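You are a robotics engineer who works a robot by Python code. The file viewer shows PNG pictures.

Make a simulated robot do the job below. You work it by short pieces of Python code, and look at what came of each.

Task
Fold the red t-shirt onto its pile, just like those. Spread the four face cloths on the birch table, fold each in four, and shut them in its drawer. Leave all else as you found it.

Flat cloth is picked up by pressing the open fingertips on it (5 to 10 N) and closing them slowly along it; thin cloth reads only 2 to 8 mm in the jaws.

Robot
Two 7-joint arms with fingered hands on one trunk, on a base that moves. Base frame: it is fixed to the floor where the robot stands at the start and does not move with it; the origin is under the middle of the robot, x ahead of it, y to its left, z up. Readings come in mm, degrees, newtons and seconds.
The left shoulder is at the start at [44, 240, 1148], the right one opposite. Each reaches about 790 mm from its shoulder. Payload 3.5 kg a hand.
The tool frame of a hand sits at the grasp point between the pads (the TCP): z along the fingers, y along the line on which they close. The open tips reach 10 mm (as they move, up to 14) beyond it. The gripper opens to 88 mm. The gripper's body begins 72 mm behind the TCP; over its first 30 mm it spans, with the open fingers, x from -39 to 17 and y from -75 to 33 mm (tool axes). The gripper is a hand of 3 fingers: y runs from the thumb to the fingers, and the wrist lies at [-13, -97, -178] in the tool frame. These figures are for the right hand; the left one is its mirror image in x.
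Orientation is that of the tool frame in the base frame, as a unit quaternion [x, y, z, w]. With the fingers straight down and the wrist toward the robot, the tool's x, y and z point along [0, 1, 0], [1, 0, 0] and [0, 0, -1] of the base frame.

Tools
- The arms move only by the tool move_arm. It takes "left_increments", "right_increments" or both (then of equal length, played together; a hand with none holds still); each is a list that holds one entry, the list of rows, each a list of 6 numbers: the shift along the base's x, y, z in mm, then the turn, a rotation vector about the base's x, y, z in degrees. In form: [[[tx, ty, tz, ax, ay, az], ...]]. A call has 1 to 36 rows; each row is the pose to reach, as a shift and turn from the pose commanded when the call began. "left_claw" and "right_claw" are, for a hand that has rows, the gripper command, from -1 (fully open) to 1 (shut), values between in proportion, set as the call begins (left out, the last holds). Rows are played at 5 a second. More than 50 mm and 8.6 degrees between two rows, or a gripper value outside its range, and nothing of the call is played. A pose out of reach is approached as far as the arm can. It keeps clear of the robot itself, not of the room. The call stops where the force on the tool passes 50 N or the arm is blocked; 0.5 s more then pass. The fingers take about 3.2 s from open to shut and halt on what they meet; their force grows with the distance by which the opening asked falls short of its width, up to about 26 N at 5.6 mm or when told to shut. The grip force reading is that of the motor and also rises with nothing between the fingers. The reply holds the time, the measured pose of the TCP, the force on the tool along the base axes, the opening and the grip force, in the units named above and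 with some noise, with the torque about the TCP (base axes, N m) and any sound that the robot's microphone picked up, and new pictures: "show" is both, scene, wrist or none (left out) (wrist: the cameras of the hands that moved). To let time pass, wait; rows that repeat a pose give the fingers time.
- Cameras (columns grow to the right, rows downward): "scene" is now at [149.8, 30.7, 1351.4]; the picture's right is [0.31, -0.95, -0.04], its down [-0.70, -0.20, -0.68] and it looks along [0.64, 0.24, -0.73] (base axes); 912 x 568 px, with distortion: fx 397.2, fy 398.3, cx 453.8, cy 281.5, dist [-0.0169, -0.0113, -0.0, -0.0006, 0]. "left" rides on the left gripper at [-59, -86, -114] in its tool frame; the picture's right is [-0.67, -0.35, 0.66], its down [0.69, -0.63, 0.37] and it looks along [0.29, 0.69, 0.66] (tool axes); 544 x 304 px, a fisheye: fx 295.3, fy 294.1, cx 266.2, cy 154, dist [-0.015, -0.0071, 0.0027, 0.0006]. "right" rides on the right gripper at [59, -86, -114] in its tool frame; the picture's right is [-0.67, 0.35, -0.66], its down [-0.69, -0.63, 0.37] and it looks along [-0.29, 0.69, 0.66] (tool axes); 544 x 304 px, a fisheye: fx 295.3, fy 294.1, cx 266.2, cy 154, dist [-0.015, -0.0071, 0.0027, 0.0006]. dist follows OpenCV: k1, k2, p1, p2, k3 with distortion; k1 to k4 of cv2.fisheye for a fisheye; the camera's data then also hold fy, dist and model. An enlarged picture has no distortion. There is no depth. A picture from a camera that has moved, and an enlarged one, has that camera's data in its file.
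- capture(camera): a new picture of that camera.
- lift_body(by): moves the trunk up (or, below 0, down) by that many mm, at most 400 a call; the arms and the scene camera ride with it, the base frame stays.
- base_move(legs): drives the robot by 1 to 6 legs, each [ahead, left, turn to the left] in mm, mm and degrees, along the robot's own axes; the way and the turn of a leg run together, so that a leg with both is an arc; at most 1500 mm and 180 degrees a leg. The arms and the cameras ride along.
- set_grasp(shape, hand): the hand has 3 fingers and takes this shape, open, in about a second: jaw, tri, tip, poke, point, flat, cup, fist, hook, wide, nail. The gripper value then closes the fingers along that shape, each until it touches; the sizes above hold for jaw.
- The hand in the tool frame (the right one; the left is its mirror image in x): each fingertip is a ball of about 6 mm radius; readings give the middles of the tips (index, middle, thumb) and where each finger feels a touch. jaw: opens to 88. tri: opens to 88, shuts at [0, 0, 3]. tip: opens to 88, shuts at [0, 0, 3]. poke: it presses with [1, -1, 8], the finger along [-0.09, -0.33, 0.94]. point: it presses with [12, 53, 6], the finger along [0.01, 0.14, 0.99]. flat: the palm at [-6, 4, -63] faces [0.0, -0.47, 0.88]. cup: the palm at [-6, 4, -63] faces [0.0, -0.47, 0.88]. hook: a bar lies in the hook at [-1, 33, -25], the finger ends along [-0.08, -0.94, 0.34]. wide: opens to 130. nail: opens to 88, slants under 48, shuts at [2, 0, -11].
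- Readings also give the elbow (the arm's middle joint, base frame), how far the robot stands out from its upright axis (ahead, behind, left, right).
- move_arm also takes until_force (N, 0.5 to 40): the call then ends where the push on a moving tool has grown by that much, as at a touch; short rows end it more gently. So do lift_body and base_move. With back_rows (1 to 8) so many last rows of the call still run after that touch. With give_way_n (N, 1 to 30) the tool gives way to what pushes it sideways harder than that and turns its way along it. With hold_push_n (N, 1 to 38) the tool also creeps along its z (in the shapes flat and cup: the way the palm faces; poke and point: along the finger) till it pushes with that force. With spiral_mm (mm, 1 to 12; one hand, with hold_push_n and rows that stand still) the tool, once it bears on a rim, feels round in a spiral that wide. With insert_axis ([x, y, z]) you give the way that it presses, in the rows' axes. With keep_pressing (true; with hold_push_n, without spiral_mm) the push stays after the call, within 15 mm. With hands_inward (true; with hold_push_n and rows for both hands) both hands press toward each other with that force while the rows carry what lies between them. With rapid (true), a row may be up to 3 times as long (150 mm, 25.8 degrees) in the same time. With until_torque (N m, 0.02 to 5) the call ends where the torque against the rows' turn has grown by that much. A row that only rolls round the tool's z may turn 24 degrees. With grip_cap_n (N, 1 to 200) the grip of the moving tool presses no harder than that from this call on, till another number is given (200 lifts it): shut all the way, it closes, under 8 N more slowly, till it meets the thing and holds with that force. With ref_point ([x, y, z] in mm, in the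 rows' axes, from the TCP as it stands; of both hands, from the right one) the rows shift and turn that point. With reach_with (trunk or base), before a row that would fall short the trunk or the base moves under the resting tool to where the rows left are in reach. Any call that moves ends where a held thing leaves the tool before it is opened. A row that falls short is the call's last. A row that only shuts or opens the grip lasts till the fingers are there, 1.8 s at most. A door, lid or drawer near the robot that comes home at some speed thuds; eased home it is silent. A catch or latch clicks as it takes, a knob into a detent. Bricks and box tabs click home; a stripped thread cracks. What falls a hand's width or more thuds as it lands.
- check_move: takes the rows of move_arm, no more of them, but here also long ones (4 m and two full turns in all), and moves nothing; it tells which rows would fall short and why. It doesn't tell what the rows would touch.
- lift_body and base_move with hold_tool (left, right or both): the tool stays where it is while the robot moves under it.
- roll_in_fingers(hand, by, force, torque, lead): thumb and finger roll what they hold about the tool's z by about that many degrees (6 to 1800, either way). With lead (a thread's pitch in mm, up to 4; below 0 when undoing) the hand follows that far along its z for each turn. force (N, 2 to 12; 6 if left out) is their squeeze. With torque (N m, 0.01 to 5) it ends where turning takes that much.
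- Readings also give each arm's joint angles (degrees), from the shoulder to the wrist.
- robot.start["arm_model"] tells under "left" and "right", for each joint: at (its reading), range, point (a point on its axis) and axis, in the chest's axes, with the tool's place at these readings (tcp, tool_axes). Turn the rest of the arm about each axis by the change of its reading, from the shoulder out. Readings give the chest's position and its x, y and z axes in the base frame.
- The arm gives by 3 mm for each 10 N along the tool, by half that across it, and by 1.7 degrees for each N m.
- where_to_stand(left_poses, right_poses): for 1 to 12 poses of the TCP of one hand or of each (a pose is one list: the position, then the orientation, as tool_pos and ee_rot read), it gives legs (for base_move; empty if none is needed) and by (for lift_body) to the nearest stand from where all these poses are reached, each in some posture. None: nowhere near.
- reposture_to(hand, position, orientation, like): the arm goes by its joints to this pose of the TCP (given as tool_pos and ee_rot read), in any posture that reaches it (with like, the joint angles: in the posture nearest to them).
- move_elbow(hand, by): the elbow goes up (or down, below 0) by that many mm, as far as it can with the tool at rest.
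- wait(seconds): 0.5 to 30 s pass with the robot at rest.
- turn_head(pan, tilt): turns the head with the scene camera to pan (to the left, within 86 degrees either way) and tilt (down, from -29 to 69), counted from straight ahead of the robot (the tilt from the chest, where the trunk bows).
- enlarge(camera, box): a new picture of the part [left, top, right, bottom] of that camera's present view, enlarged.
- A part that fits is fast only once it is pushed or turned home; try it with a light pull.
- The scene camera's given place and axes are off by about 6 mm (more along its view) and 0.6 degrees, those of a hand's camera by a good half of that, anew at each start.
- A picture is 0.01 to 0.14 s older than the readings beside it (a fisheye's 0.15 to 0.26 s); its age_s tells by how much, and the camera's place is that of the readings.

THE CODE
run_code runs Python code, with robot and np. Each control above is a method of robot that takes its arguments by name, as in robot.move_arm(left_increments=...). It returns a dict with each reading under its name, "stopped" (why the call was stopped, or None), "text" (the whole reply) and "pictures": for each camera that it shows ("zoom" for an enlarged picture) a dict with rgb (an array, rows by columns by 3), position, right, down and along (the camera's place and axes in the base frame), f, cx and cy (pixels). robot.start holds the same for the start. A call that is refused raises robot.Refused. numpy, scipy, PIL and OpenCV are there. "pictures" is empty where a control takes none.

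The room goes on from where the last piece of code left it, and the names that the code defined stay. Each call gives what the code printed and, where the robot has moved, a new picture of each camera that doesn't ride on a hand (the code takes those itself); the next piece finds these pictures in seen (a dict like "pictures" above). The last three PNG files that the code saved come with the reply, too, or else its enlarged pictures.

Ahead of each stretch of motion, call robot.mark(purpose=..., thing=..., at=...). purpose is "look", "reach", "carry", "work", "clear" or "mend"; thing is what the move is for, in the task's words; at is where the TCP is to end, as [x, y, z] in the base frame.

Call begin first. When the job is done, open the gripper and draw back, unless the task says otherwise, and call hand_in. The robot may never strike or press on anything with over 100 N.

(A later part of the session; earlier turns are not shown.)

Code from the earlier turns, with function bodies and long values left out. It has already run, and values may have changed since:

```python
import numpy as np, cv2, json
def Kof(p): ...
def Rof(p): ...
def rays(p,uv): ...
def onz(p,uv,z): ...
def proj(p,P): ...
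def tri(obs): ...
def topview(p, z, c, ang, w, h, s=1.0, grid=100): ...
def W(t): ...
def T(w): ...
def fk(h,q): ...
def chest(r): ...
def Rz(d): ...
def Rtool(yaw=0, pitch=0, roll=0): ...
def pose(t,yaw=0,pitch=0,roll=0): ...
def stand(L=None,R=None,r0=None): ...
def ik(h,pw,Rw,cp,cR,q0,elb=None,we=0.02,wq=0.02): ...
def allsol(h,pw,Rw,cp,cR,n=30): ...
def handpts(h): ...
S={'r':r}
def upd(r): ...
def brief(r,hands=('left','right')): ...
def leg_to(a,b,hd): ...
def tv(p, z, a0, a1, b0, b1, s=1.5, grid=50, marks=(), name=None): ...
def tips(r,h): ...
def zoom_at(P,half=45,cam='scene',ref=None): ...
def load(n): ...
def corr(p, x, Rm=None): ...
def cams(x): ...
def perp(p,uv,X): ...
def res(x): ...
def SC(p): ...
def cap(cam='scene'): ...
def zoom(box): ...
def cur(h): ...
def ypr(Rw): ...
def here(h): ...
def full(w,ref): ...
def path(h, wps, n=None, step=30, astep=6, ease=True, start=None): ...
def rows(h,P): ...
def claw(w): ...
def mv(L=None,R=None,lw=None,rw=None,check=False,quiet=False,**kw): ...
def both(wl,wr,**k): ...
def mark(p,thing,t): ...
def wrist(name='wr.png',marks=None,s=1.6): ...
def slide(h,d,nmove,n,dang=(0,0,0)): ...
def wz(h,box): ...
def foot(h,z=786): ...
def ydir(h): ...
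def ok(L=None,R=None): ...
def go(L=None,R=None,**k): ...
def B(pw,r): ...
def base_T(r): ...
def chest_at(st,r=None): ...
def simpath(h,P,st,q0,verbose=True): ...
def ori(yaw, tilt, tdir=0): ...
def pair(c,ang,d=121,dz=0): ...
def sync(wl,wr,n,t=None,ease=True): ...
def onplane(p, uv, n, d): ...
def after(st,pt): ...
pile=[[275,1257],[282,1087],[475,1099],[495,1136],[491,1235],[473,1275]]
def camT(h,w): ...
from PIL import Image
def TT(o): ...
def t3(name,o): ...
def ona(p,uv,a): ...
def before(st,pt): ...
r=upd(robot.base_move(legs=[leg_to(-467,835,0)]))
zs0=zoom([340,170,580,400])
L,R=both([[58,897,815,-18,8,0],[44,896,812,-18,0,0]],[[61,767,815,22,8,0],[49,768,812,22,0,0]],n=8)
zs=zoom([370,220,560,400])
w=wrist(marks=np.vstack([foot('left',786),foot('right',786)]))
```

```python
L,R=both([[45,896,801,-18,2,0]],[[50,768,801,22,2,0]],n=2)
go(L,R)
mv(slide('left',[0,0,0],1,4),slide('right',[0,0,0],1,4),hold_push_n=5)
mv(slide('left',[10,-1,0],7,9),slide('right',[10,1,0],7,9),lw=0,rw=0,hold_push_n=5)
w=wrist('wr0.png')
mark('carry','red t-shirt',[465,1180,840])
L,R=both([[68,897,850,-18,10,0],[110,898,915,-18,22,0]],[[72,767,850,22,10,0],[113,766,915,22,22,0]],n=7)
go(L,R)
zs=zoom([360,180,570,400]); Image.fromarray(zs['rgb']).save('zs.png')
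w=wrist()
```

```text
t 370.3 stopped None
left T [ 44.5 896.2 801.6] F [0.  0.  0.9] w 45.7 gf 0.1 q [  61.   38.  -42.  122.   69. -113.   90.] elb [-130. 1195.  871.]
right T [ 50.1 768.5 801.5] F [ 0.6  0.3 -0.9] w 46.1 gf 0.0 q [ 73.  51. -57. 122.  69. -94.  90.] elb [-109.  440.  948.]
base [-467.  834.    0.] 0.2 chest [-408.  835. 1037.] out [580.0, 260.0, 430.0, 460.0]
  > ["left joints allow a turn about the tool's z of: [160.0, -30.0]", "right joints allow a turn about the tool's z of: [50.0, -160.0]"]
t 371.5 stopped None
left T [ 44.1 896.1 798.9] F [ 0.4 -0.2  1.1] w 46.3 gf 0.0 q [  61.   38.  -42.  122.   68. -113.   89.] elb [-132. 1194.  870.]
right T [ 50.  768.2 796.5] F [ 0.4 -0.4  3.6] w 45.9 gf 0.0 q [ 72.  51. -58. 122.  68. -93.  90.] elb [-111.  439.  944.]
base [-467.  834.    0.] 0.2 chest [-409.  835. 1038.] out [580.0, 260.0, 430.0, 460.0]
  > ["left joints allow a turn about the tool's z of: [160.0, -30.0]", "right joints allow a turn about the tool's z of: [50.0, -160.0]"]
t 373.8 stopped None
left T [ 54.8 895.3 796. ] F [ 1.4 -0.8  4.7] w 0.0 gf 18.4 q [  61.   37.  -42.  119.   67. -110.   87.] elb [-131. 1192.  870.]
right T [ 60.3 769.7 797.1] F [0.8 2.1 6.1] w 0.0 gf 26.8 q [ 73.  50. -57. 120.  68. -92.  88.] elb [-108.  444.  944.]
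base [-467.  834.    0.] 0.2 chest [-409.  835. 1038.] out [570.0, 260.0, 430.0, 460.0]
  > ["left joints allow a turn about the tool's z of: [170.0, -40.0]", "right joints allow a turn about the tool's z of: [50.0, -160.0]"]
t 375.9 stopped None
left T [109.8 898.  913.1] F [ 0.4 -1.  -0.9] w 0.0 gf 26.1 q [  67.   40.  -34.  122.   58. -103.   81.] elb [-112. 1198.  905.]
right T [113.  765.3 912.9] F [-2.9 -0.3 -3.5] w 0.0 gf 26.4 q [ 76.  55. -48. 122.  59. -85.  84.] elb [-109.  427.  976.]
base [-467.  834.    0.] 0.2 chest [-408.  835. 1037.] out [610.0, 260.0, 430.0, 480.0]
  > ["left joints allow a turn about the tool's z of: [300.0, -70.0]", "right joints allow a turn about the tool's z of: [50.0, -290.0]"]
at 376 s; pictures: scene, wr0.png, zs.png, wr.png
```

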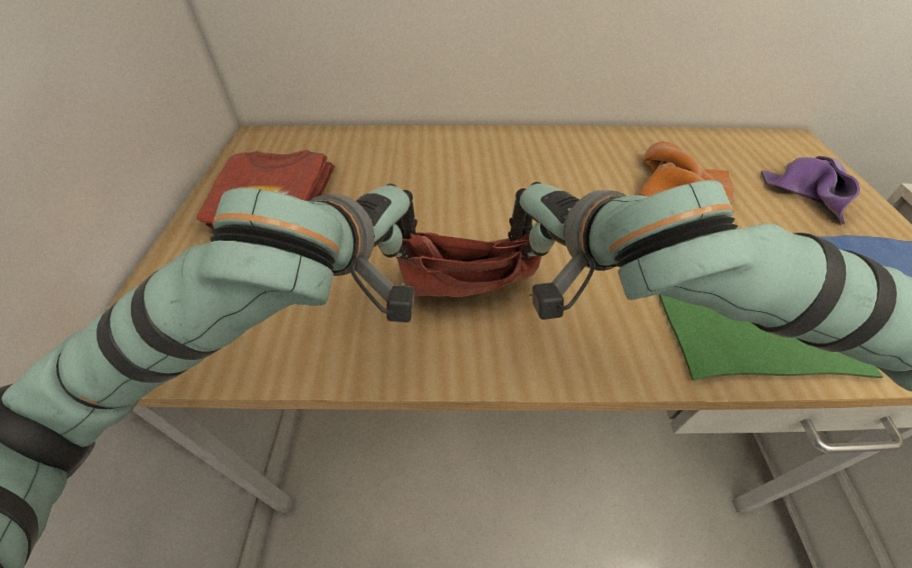

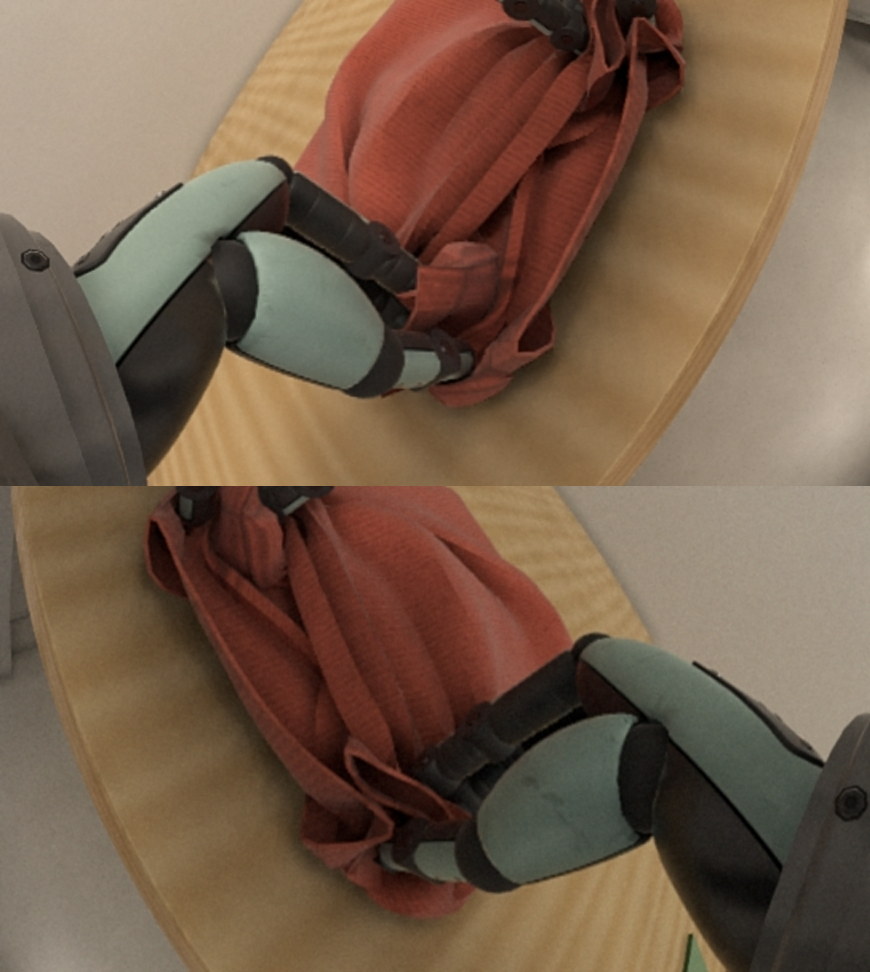

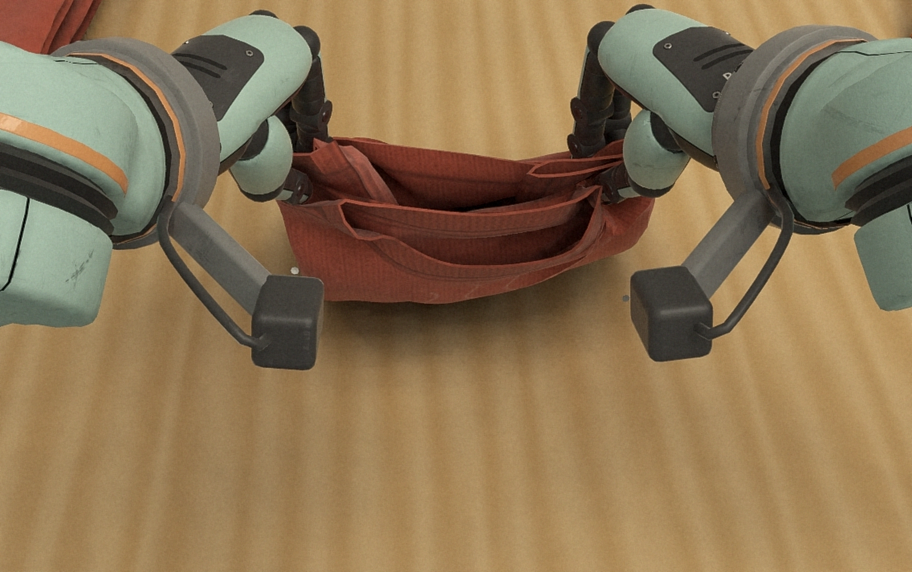

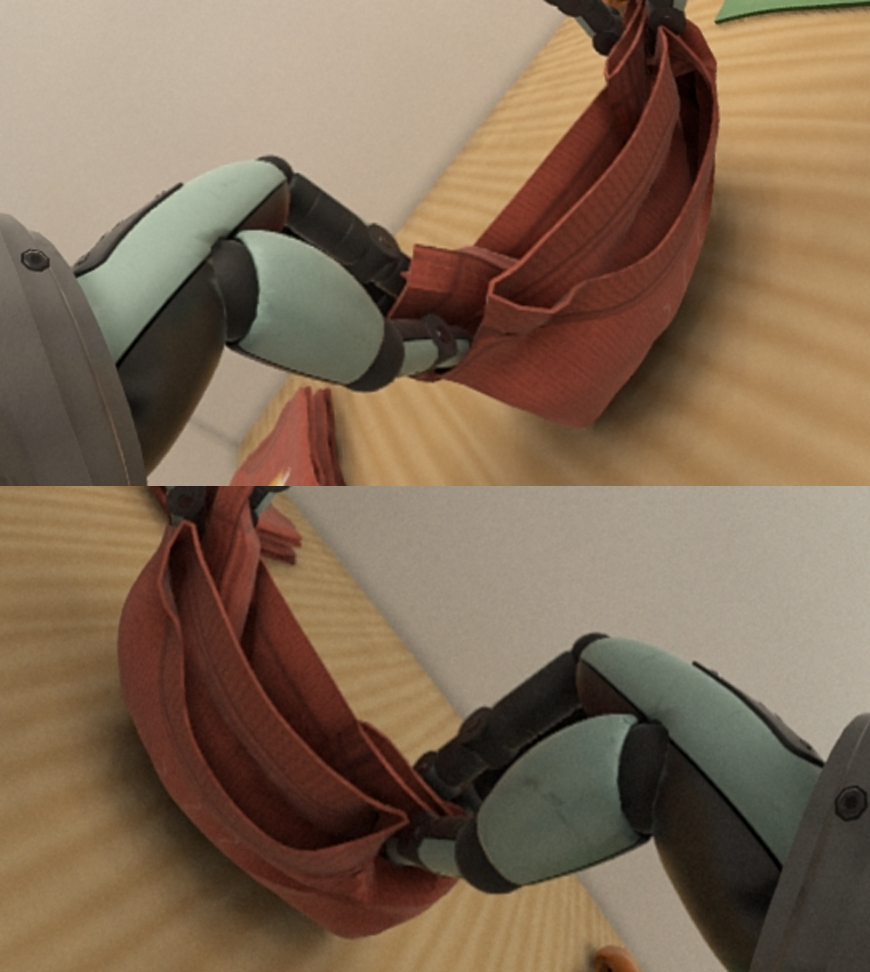

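```python
qL=S['r']['left_joint angles']; qR=S['r']['right_joint angles']
def trial(st,yl,yr,pl,pr,v=False):
    Lp=[[290,1247,1000,yl,25,0],[340,1247,945,yl,20,0],[400,1247,890,yl,pl+3,0],[445,1247,842,yl,pl,0],[465,1247,870,yl,pl+8,0]]
    Rp=[[290,1114,1000,yr,25,0],[340,1114,945,yr,22,0],[400,1114,890,yr,pr,0],[445,1114,842,yr,pr,0],[465,1114,870,yr,pr+8,0]]
    oL=simpath('left',Lp,st,qL,v); oR=simpath('right',Rp,st,qR,v)
    print(st,yl,yr,pl,pr,'L err',max(o[1] for o in oL).round(1),'q4',[round(o[0][3]) for o in oL],'elb b',[round(o[3][1]) for o in oL],'| R err',max(o[1] for o in oR).round(1),'q4',[round(o[0][3]) for o in oR])
for st in [(-270,830,16),(-280,830,22),(-275,860,20),(-290,850,26),(-280,880,22)]:
    for yl,yr,pl,pr in [(0,36,14,22),(8,42,20,20)]:
        trial(st,yl,yr,pl,pr)
```

```text
(-270, 830, 16) 0 36 14 22 L err 0.1 q4 [105, 92, 72, 49, 49] elb b [1340, 1314, 1278, 1237, 1236] | R err 0.1 q4 [90, 80, 64, 45, 46]
(-270, 830, 16) 8 42 20 20 L err 0.0 q4 [108, 95, 79, 59, 58] elb b [1342, 1317, 1287, 1250, 1247] | R err 0.1 q4 [91, 80, 63, 42, 44]
(-280, 830, 22) 0 36 14 22 L err 1.5 q4 [97, 82, 58, 14, 12] elb b [1331, 1302, 1259, 1181, 1177] | R err 0.0 q4 [96, 87, 73, 56, 57]
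(-280, 830, 22) 8 42 20 20 L err 0.1 q4 [100, 85, 67, 38, 37] elb b [1331, 1303, 1269, 1217, 1214] | R err 0.0 q4 [97, 87, 71, 54, 55]
(-275, 860, 20) 0 36 14 22 L err 0.1 q4 [104, 89, 68, 40, 40] elb b [1360, 1333, 1293, 1243, 1243] | R err 0.0 q4 [101, 92, 78, 63, 64]
(-275, 860, 20) 8 42 20 20 L err 0.1 q4 [106, 91, 75, 52, 51] elb b [1358, 1331, 1301, 1259, 1255] | R err 0.0 q4 [102, 92, 76, 61, 61]
(-290, 850, 26) 0 36 14 22 L err 19.7 q4 [93, 76, 47, 11, 11] elb b [1336, 1305, 1253, 1184, 1183] | R err 0.0 q4 [104, 95, 81, 67, 67]
(-290, 850, 26) 8 42 20 20 L err 6.3 q4 [95, 78, 58, 12, 11] elb b [1334, 1304, 1266, 1177, 1174] | R err 0.0 q4 [104, 95, 79, 64, 65]
(-280, 880, 22) 0 36 14 22 L err 0.1 q4 [102, 87, 65, 33, 33] elb b [1370, 1342, 1300, 1241, 1241] | R err 0.0 q4 [107, 97, 84, 70, 70]
(-280, 880, 22) 8 42 20 20 L err 0.1 q4 [104, 89, 72, 46, 45] elb b [1366, 1339, 1308, 1260, 1257] | R err 0.0 q4 [107, 97, 82, 68, 68]
at 376 s; pictures: none, as the robot has not moved
```

```python
for st in [(-265,780,12),(-265,760,14),(-270,770,17),(-265,740,12),(-270,790,19),(-262,720,12)]:
    for yl,yr,pl,pr in [(4,40,18,30),(10,45,24,36)]:
        trial(st,yl,yr,pl,pr)
```

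```text
(-265, 780, 12) 4 40 18 30 L err 0.0 q4 [105, 92, 77, 56, 56] elb b [1295, 1271, 1240, 1207, 1205] | R err 10.3 q4 [72, 59, 46, 12, 11]
(-265, 780, 12) 10 45 24 36 L err 0.0 q4 [107, 94, 83, 64, 63] elb b [1300, 1275, 1248, 1217, 1213] | R err 7.8 q4 [73, 60, 51, 13, 11]
(-265, 760, 14) 4 40 18 30 L err 0.1 q4 [100, 87, 71, 48, 48] elb b [1278, 1253, 1222, 1186, 1183] | R err 14.9 q4 [69, 56, 42, 11, 11]
(-265, 760, 14) 10 45 24 36 L err 0.0 q4 [103, 90, 77, 57, 56] elb b [1283, 1258, 1230, 1197, 1192] | R err 12.1 q4 [70, 56, 48, 12, 11]
(-270, 770, 17) 4 40 18 30 L err 0.1 q4 [98, 85, 67, 40, 40] elb b [1288, 1262, 1228, 1185, 1182] | R err 0.3 q4 [76, 64, 53, 22, 20]
(-270, 770, 17) 10 45 24 36 L err 0.1 q4 [101, 87, 74, 51, 49] elb b [1291, 1265, 1236, 1198, 1194] | R err 0.1 q4 [77, 65, 57, 31, 25]
(-265, 740, 12) 4 40 18 30 L err 0.1 q4 [99, 86, 70, 47, 46] elb b [1255, 1231, 1201, 1167, 1165] | R err 37.5 q4 [58, 40, 12, 11, 11]
(-265, 740, 12) 10 45 24 36 L err 0.0 q4 [101, 88, 76, 56, 55] elb b [1261, 1237, 1209, 1178, 1174] | R err 34.6 q4 [59, 42, 27, 11, 11]
(-270, 790, 19) 4 40 18 30 L err 0.1 q4 [99, 85, 67, 40, 40] elb b [1305, 1278, 1244, 1198, 1196] | R err 0.1 q4 [85, 74, 64, 45, 44]
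(-270, 790, 19) 10 45 24 36 L err 0.1 q4 [101, 87, 74, 51, 49] elb b [1306, 1280, 1251, 1212, 1207] | R err 0.1 q4 [85, 74, 68, 48, 45]
(-262, 720, 12) 4 40 18 30 L err 0.1 q4 [96, 83, 67, 42, 42] elb b [1235, 1212, 1182, 1149, 1146] | R err 49.7 q4 [49, 25, 11, 11, 11]
(-262, 720, 12) 10 45 24 36 L err 0.0 q4 [98, 86, 74, 53, 52] elb b [1241, 1218, 1190, 1159, 1155] | R err 46.5 q4 [51, 28, 11, 11, 11]
at 376 s; pictures: none, as the robot has not moved
```

```python
for st in [(-270,778,17),(-320,778,17)]:
  for p0 in (0,10):
    Lp=[[290,1247,1000,4,p0,0],[340,1247,945,4,p0+4,0],[400,1247,890,4,15,0],[445,1247,842,4,18,0]]
    print(st,p0); simpath('left',Lp[:2] if st[0]<-300 else Lp,st,qL)
Rp=[[290,1114,1000,40,15,0],[340,1114,945,40,18,0],[400,1114,890,40,24,0],[445,1114,842,40,30,0],[465,1114,875,40,38,0]]
simpath('right',Rp,(-270,778,17),qR);
st=(-320,778,17)
print(before(st,[290,1247,1030]),before(st,[290,1114,1030]))
```

```text
(-270, 778, 17) 0
left [ 290 1247 1000    4    0    0] err 0.0 0.0 q [  81.   53.  -16.   78.   95. -114.   49.] elb [ -36. 1270. 1005.] wrist [ 192. 1253. 1178.]
left [ 340 1247  945    4    4    0] err 0.0 0.0 q [ 78.  47. -18.  71.  81. -98.  38.] elb [ -22. 1251.  977.] wrist [ 230. 1252. 1116.]
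left [ 400 1247  890    4   15    0] err 0.0 0.0 q [ 75.  41. -20.  63.  66. -71.  24.] elb [ -13. 1231.  947.] wrist [ 260. 1250. 1037.]
left [ 445 1247  842    4   18    0] err 0.1 0.0 q [ 80.  34. -22.  43.  62. -53.  10.] elb [  17. 1195.  951.] wrist [ 297. 1249.  981.]
(-270, 778, 17) 10
left [ 290 1247 1000    4   10    0] err 0.0 0.0 q [  73.   56.  -12.   88.   88. -103.   47.] elb [ -61. 1283.  981.] wrist [ 163. 1251. 1158.]
left [ 340 1247  945    4   14    0] err 0.0 0.0 q [ 71.  49. -14.  81.  74. -87.  36.] elb [ -46. 1263.  950.] wrist [ 202. 1250. 1094.]
left [ 400 1247  890    4   15    0] err 0.0 0.0 q [ 75.  41. -19.  63.  65. -71.  24.] elb [ -12. 1229.  945.] wrist [ 260. 1250. 1037.]
left [ 445 1247  842    4   18    0] err 0.1 0.0 q [ 79.  33. -21.  43.  61. -53.  10.] elb [  17. 1194.  950.] wrist [ 297. 1249.  981.]
(-320, 778, 17) 0
left [ 290 1247 1000    4    0    0] err 0.1 0.0 q [  89.   46.  -18.   62.   86. -109.   39.] elb [ -48. 1235. 1021.] wrist [ 192. 1253. 1178.]
left [ 340 1247  945    4    4    0] err 0.0 0.0 q [ 88.  40. -21.  51.  75. -90.  27.] elb [ -33. 1214. 1006.] wrist [ 230. 1252. 1116.]
(-320, 778, 17) 10
left [ 290 1247 1000    4   10    0] err 0.1 0.0 q [ 81.  49. -16.  74.  82. -98.  39.] elb [ -73. 1257.  995.] wrist [ 163. 1251. 1158.]
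left [ 340 1247  945    4   14    0] err 0.0 0.0 q [ 79.  43. -19.  65.  71. -80.  28.] elb [ -58. 1236.  973.] wrist [ 202. 1250. 1094.]
right [ 290 1114 1000   40   15    0] err 0.1 0.0 q [108.  14. -52.  69.  68. -91.  77.] elb [ 174.  744. 1052.] wrist [ 191. 1014. 1147.]
right [ 340 1114  945   40   18    0] err 0.0 0.0 q [102.  14. -55.  63.  58. -76.  70.] elb [ 178.  735. 1023.] wrist [ 235. 1010. 1084.]
right [ 400 1114  890   40   24    0] err 0.0 0.0 q [ 98.  12. -60.  50.  46. -54.  63.] elb [174. 736. 998.] wrist [ 285. 1001. 1013.]
right [ 445 1114  842   40   30    0] err 0.1 0.0 q [ 97.   6. -64.  30.  36. -30.  58.] elb [154. 761. 982.] wrist [321. 993. 947.]
right [ 465 1114  875   40   38    0] err 0.0 0.0 q [ 97.   7. -62.  30.  21. -24.  67.] elb [158. 757. 984.] wrist [331. 985. 955.]
[ 253. 1107. 1030.] [ 214.  980. 1030.]
at 376 s; pictures: none, as the robot has not moved
```

```python
L,R=both([[165,905,985,-16,18,0],[205,1000,1020,-14,10,0],[253,1107,1022,-13,4,0]],[[165,773,985,22,18,0],[185,870,1020,23,16,0],[214,980,1022,23,15,0]],step=32)
o=simpath('left',L[[len(L)//2,-1]],(-467,834,0),qL); o=simpath('right',R[[len(L)//2,-1]],(-467,834,0),qR)
print(np.linalg.norm(L[:,:3]-R[:,:3],axis=1).round())
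go(L,R)
r=upd(robot.base_move(legs=[leg_to(-320,778,17)])); brief(r)
r=upd(robot.turn_head(pan=18,tilt=26))
zs=zoom([300,100,600,360]); Image.fromarray(zs['rgb']).save('zs.png')
w=wrist()
```

```text
left [ 202.  992. 1019.  -14.   11.    0.] err 0.0 0.0 q [  84.   46.  -24.   91.   84. -109.   63.] elb [ -78. 1196.  999.] wrist [  81. 1036. 1177.]
left [ 253. 1107. 1022.  -13.    4.    0.] err 0.0 0.0 q [  89.   49.  -19.   65.   87. -106.   40.] elb [ -78. 1204. 1028.] wrist [ 149. 1144. 1193.]
right [ 183.  862. 1019.   23.   16.    0.] err 0.0 0.0 q [100.  35. -48.  87.  76. -92.  73.] elb [ -48.  553. 1047.] wrist [  57.  794. 1163.]
right [ 214.  980. 1022.   23.   15.    0.] err 0.1 0.0 q [113.  13. -52.  53.  70. -81.  64.] elb [ -58.  685. 1078.] wrist [  90.  914. 1169.]
[133. 133. 132. 132. 132. 132. 132. 132. 132. 132. 133. 133.]
t 380.0 stopped None
left T [ 252.6 1107.3 1022.3] F [ 1.1  1.1 -0.1] w 0.0 gf 26.0 q [  89.   50.  -21.   67.   88. -105.   41.] elb [ -84. 1211. 1032.]
right T [ 214.5  980.2 1021.4] F [-0.1  1.2 -1.5] w 0.0 gf 26.5 q [112.  14. -52.  56.  71. -82.  66.] elb [ -58.  681. 1080.]
base [-467.  834.    0.] 0.2 chest [-407.  836. 1037.] out [760.0, 260.0, 450.0, 300.0]
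  > ["left joints allow a turn about the tool's z of: [40.0, -90.0]", "right joints allow a turn about the tool's z of: [30.0, -50.0]"]
t 382.0 stopped None
left T [ 293.  1241.  1022.4] F [-0.6  0.2 -0.5] w 0.0 gf 25.2 q [  89.   50.  -21.   66.   88. -105.   41.] elb [ -58. 1247. 1032.]
right T [ 291.7 1108.5 1021.6] F [-0.6  0.7 -2. ] w 0.0 gf 26.2 q [113.  14. -52.  56.  71. -82.  66.] elb [ 114.  745. 1080.]
base [-323.  776.    0.] 16.6 chest [-265.  797. 1037.] out [760.0, 260.0, 450.0, 300.0]
at 383 s; pictures: scene, zs.png, wr.png
```

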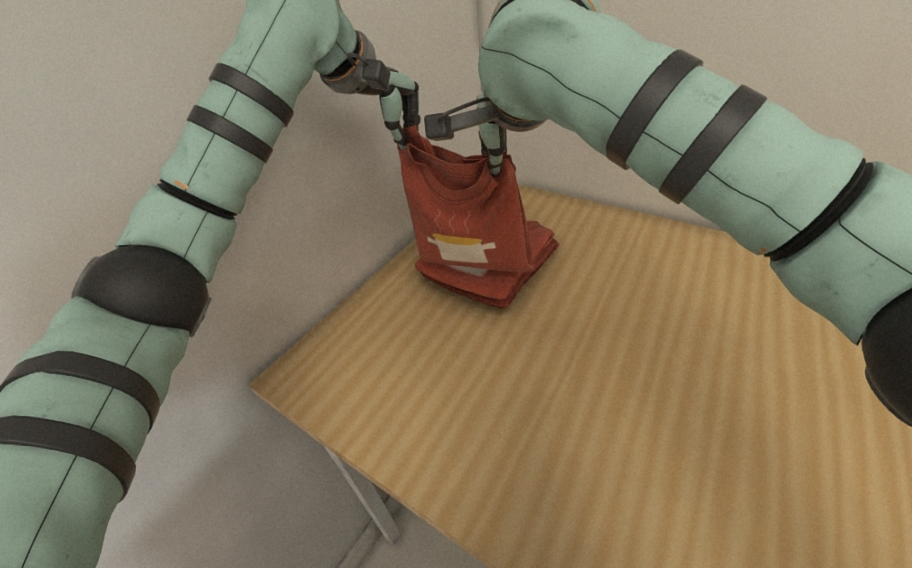

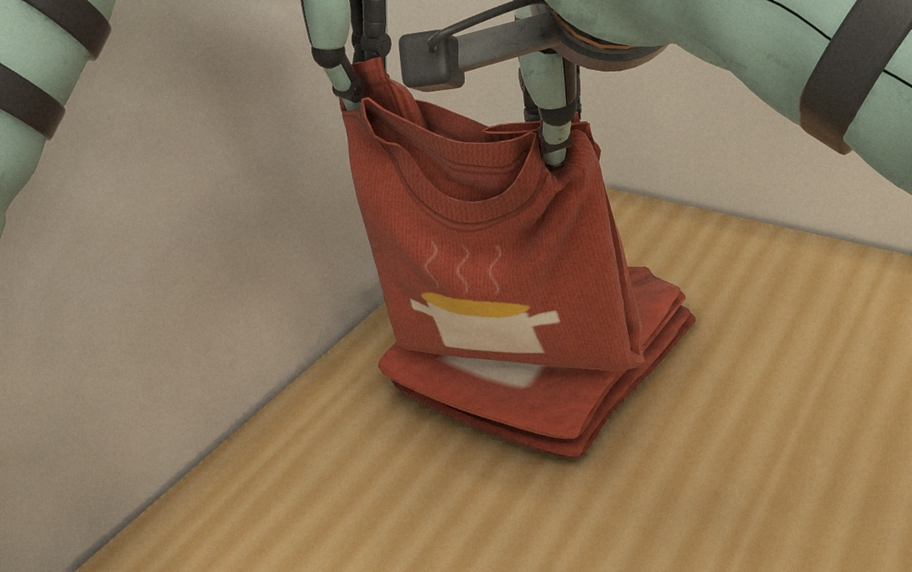

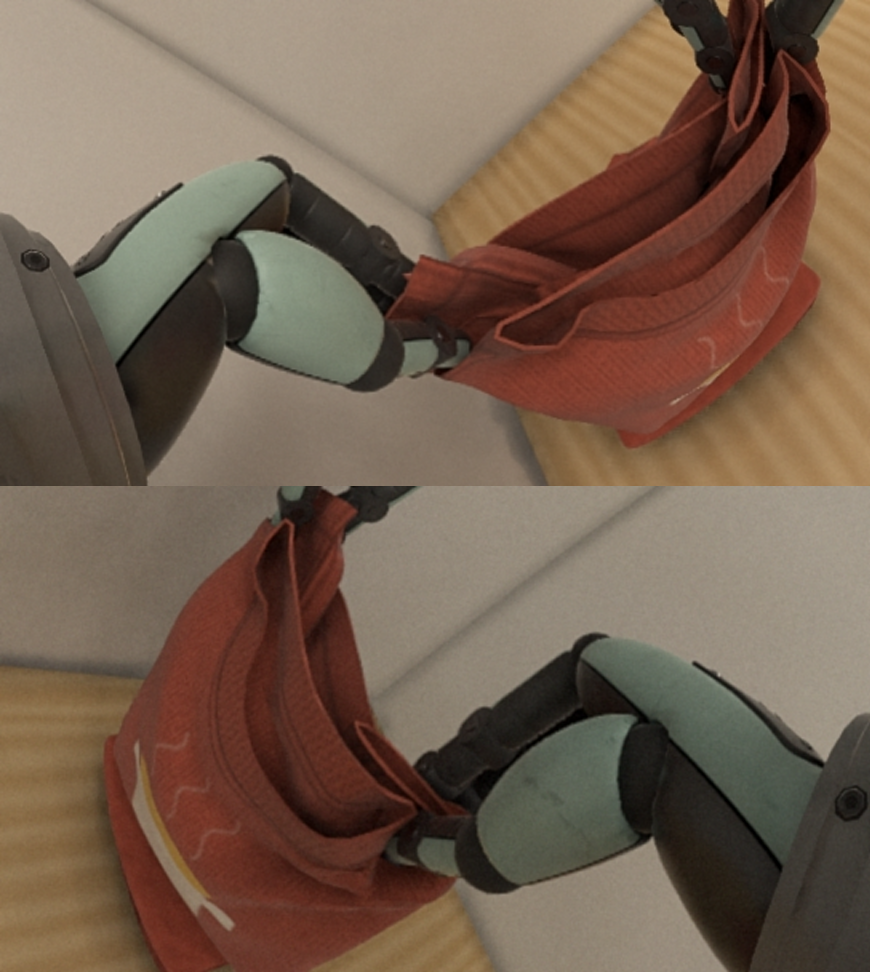

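```python
for a_ in (275,290,305): print(a_,[ona(zs,u,a_).round() for u in [(397,346),(643,362),(500,362)]])
t3('pot handle R',[(zs,(557,318)),(w['right'],(228/1.6,(925-486)/1.6))])
t3('steam L top',[(zs,(433,241)),(w['left'],(703/1.6,338/1.6)),(w['right'],(188/1.6,(736-486)/1.6))])
t3('steam R top',[(zs,(495,246)),(w['left'],(766/1.6,245/1.6)),(w['right'],(238/1.6,(824-486)/1.6))])
print(np.round(pile))
print([T(onz(zs,u,815)).round() for u in [(379,365),(577,436)]])
```

```text
275 [array([ 275., 1234.,  845.]), array([ 275., 1042.,  903.]), array([ 275., 1144.,  864.])]
290 [array([ 290., 1248.,  829.]), array([ 290., 1048.,  890.]), array([ 290., 1154.,  849.])]
305 [array([ 305., 1263.,  813.]), array([ 305., 1055.,  876.]), array([ 305., 1165.,  834.])]
pot handle R [ 281. 1104.  910.] [0.7 0.7]
steam L top [ 262. 1177.  957.] [0.5 0.5 0.3]
steam R top [ 271. 1136.  960.] [1.7 1.2 0.5]
[[ 275 1257]
 [ 282 1087]
 [ 475 1099]
 [ 495 1136]
 [ 491 1235]
 [ 473 1275]]
[array([[ 278., 1259.,  815.]]), array([[ 281., 1089.,  815.]])]
at 383 s; pictures: none, as the robot has not moved
```

```python
zs=zoom([400,190,540,290]); Image.fromarray(zs['rgb']).save('zs.png')
zr=wz('right',[40,120,260,304]); Image.fromarray(zr['rgb']).save('zr.png')
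zl=wz('left',[340,130,530,290]); Image.fromarray(zl['rgb']).save('zl.png')
```

```text
at 383 s; pictures: zs.png, zr.png, zl.png
```

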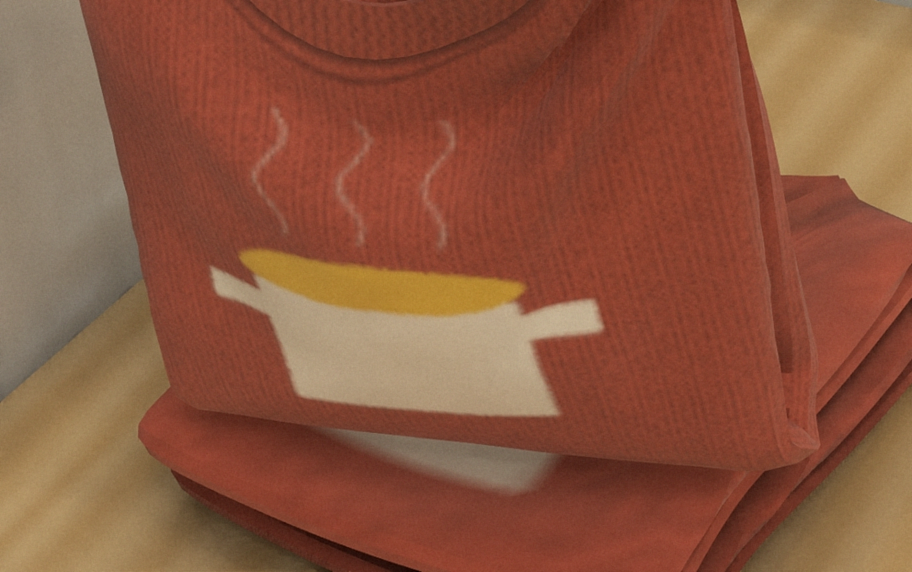

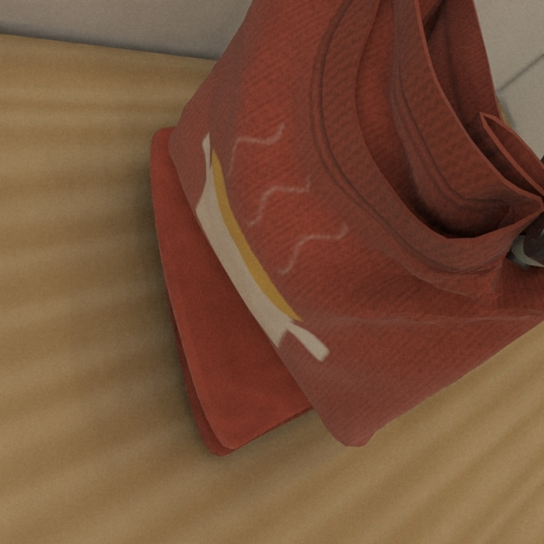

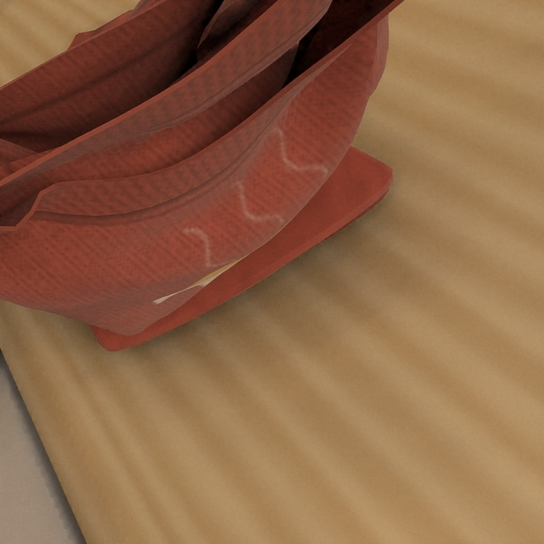

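```python
t3('handle L top',[(zs,(211,267)),(zr,(208,134)),(zl,(154,302))])
t3('handle R top',[(zs,(596,299)),(zr,(329,352))])
t3('pot bottom R',[(zs,(560,415)),(zr,(277,345))])
t3('corner R',[(zs,(815,452)),(zr,(360,446))])
t3('corner L',[(zs,(180,398)),(zr,(170,140)),(zl,(132,335))])
t3('pile R',[(zs,(688,580)),(zr,(232,449)),(zl,(392,172))])
```

```text
handle L top [ 265. 1208.  899.] [1.2 1.  0.6]
handle R top [ 280. 1104.  915.] [1.2 1.2]
pot bottom R [ 286. 1118.  870.] [1. 1.]
corner R [ 318. 1063.  855.] [0.8 0.8]
corner L [ 274. 1237.  840.] [0.4 0.7 0.4]
pile R [ 285. 1087.  822.] [5.8 3.4 4.5]
at 383 s; pictures: none, as the robot has not moved
```

```python
L,R=both([[296,1252,1009,-7,2,0]],[[283,1120,997,28,12,0]],n=5)
simpath('left',L[-1:],(-323,776,16.6),S['r']['left_joint angles'])
go(L,R)
robot.wait(seconds=0.6)
zs=zoom([390,200,540,305]); Image.fromarray(zs['rgb']).save('zs.png')
zr=wz('right',[40,100,280,304]); Image.fromarray(zr['rgb']).save('zr.png')
zl=wz('left',[340,130,530,290]); Image.fromarray(zl['rgb']).save('zl.png')
```

```text
left [ 296. 1252. 1009.   -7.    2.    0.] err 0.0 0.0 q [  91.   48.  -18.   57.   93. -105.   24.] elb [ -47. 1239. 1033.] wrist [ 195. 1277. 1183.]
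t 384.9 stopped None
left T [ 296.5 1251.3 1009.2] F [ 1.4 -1.5 -1. ] w 0.0 gf 26.7 q [  91.   48.  -19.   57.   93. -105.   25.] elb [ -51. 1239. 1036.]
right T [ 282.8 1120.   997.4] F [ 0.7  0.4 -1.1] w 0.0 gf 26.1 q [115.   7. -54.  47.  69. -89.  78.] elb [  92.  777. 1081.]
base [-323.  776.    0.] 16.6 chest [-265.  797. 1037.] out [770.0, 260.0, 440.0, 310.0]
  > ["left joints allow a turn about the tool's z of: [30.0, -90.0]", "right joints allow a turn about the tool's z of: [10.0, -60.0]"]
at 385 s; pictures: scene, zs.png, zr.png, zl.png
```

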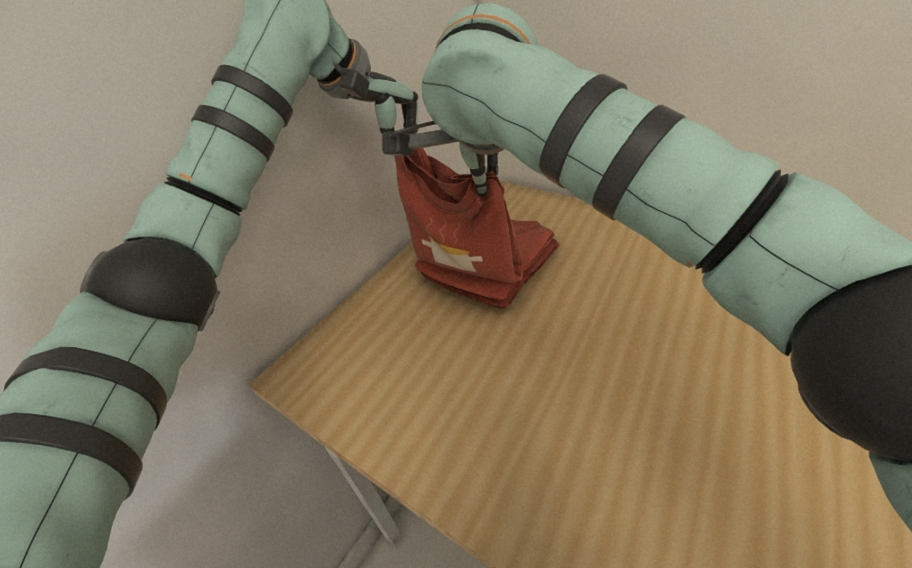

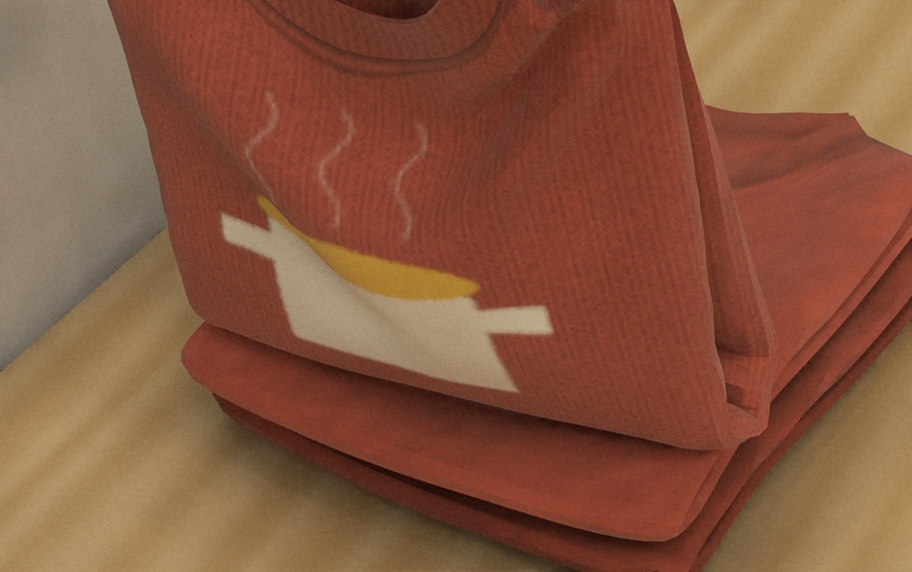

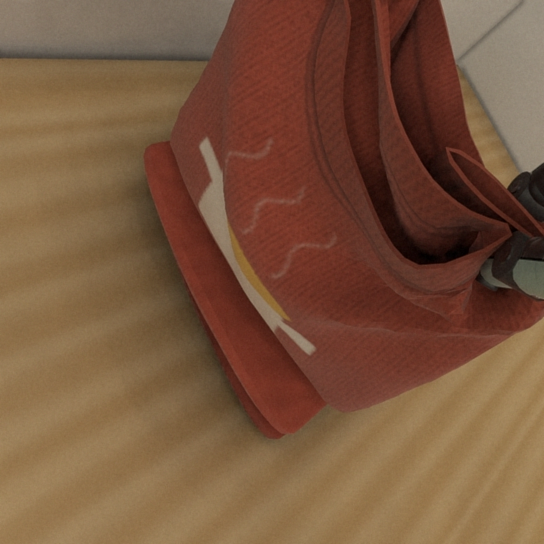

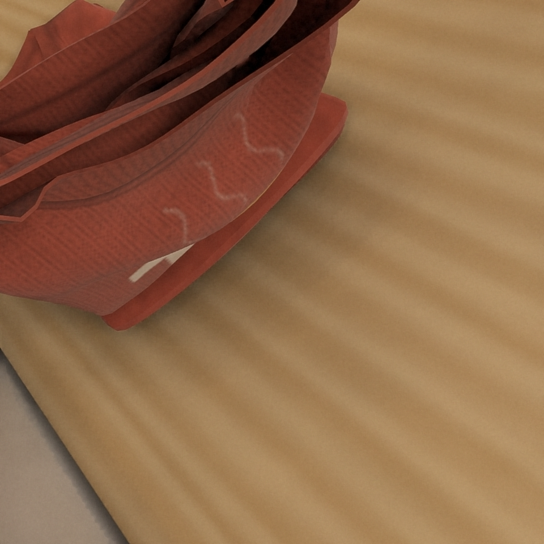

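```python
t3('handle L top',[(zs,(221,213)),(zr,(207,138)),(zl,(129,278))])
t3('handle R top',[(zs,(547,308)),(zr,(315,349))])
t3('corner R',[(zs,(738,444)),(zr,(340,411))])
t3('corner L',[(zs,(195,314)),(zr,(171,140))])
t3('pile R',[(zs,(678,536)),(zr,(285,432)),(zl,(345,105))])
t3('pile L',[(zs,(183,358)),(zr,(147,150)),(zl,(120,329))])
```

```text
handle L top [ 272. 1226.  885.] [1.5 0.9 0.9]
handle R top [ 271. 1120.  892.] [1.1 1.1]
corner R [ 303. 1082.  833.] [0.8 0.8]
corner L [ 283. 1254.  831.] [1.2 1.2]
pile R [ 284. 1089.  812.] [1.2 1.  1.2]
pile L [ 278. 1258.  815.] [1.4 1.  0.8]
at 385 s; pictures: none, as the robot has not moved
```

```python
mark('carry','red t-shirt',[456,1262,843])
L,R=both([[292,1256,992,-7,2,0],[305,1256,970,-6,3,0],[335,1257,942,-3,6,0]],[[274,1125,980,28,12,0],[288,1125,959,30,13,0],[322,1125,934,34,18,0]],n=7)
go(L,R)
r=upd(robot.base_move(legs=[leg_to(-272,778,16.8)])); brief(r)
zs=zoom([370,170,600,350]); Image.fromarray(zs['rgb']).save('zs.png')
w=wrist()
```

```text
t 387.5 stopped None
left T [ 334.8 1258.   941.8] F [-0.1  0.2  0.3] w 0.0 gf 25.9 q [ 86.  44. -19.  53.  81. -88.  18.] elb [ -46. 1228. 1002.]
right T [ 322.6 1124.9  933.5] F [-0.8  1.3 -0.6] w 0.0 gf 25.5 q [106.   9. -59.  48.  57. -69.  70.] elb [ 106.  760. 1037.]
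base [-323.  776.    0.] 16.6 chest [-265.  797. 1037.] out [800.0, 260.0, 430.0, 310.0]
  > ["left joints allow a turn about the tool's z of: [20.0, -90.0]", "right joints allow a turn about the tool's z of: [20.0, -50.0]"]
t 389.1 stopped None
left T [ 384.6 1262.7  942.3] F [-0.1  0.8 -0.3] w 0.0 gf 25.7 q [ 86.  44. -19.  53.  81. -88.  18.] elb [   5. 1232. 1002.]
right T [ 372.9 1130.1  933.8] F [ 0.4  0.5 -1.8] w 0.0 gf 26.0 q [107.   9. -59.  48.  57. -69.  70.] elb [ 158.  765. 1038.]
base [-272.  778.    0.] 16.7 chest [-213.  800. 1037.] out [800.0, 260.0, 430.0, 310.0]
at 389 s; pictures: scene, zs.png, wr.png
```

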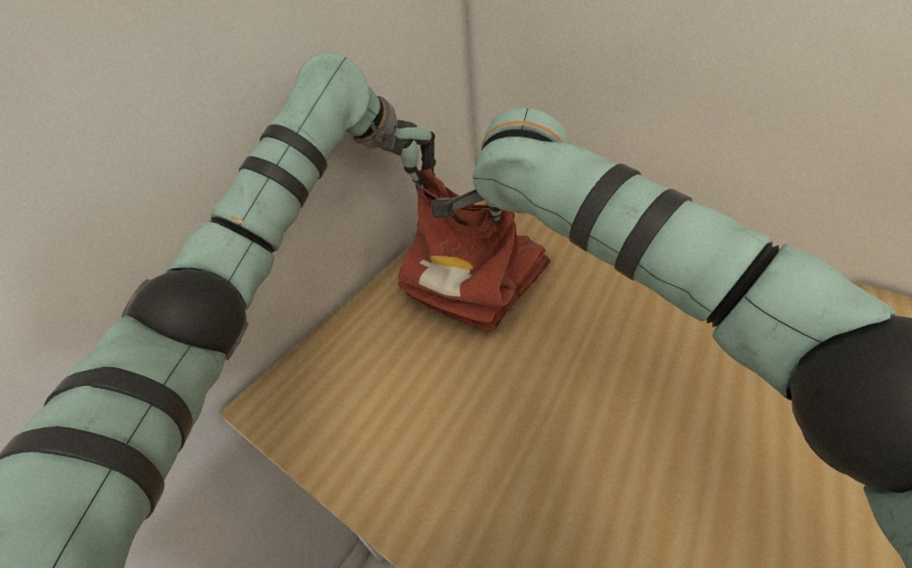

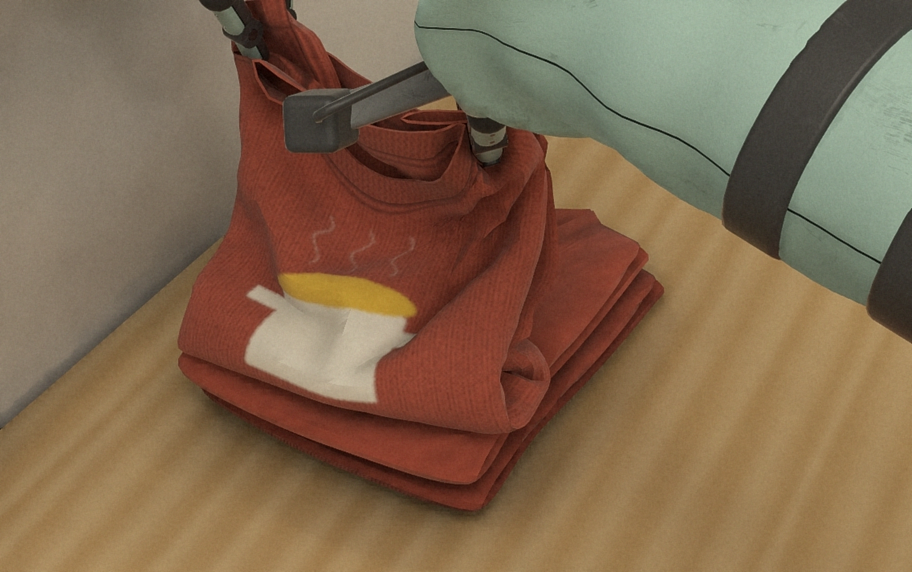

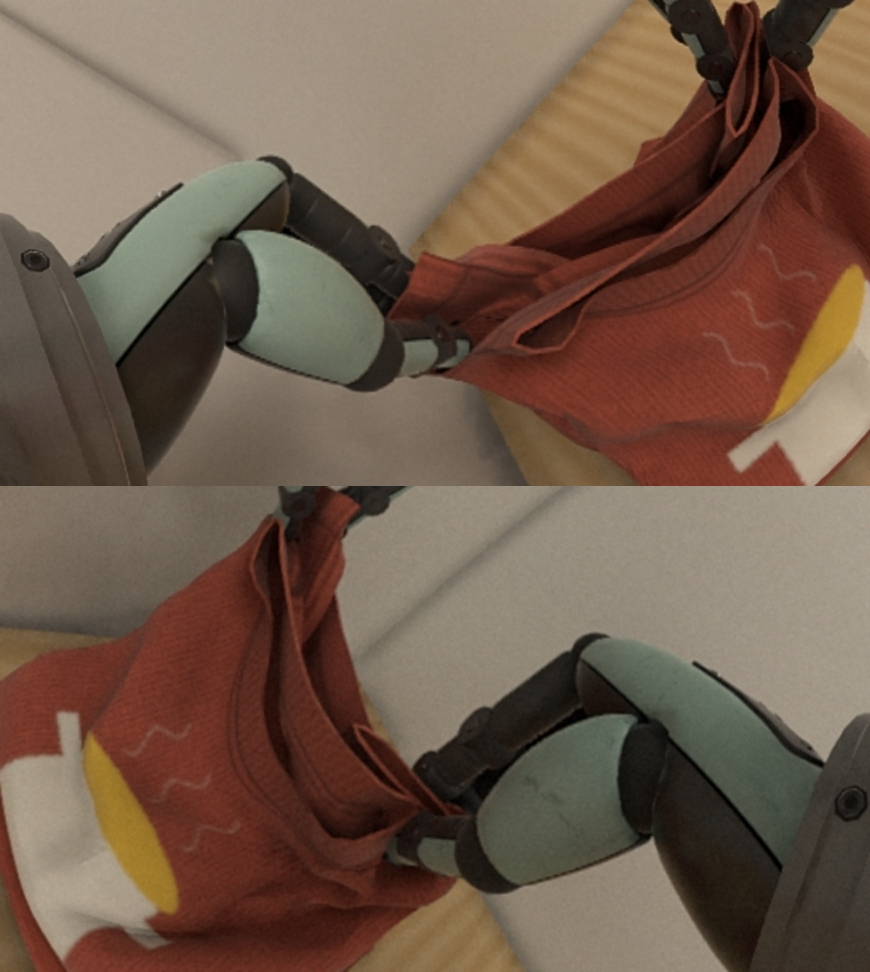

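```python
L,R=both([[428,1262,897,2,15,0],[456,1261,846,4,20,0]],[[417,1130,890,39,25,0],[446,1129,846,40,31,0]],n=7)
go(L,R)
zs=zoom([370,170,600,350]); Image.fromarray(zs['rgb']).save('zs.png')
w=wrist()
tv(zs,840,220,560,1020,1345,s=2.3,name='tv.png',marks=pile);
```

```text
t 391.4 stopped None
left T [ 455.9 1260.9  846.1] F [ 0.1 -0.4  0.6] w 0.0 gf 26.0 q [ 81.  34. -22.  39.  62. -49.   6.] elb [  20. 1196.  958.]
right T [ 447.3 1130.2  846.9] F [ 0.5 -0.4  1.9] w 0.0 gf 25.8 q [101.   0. -65.  19.  40. -24.  52.] elb [132. 790. 993.]
base [-272.  778.    0.] 16.7 chest [-214.  799. 1038.] out [860.0, 260.0, 380.0, 310.0]
  > ["left joints allow a turn about the tool's z of: [10.0, -60.0]", "right joints allow a turn about the tool's z of: [10.0, 0.0]"]
at 392 s; pictures: scene, zs.png, wr.png, tv.png
```

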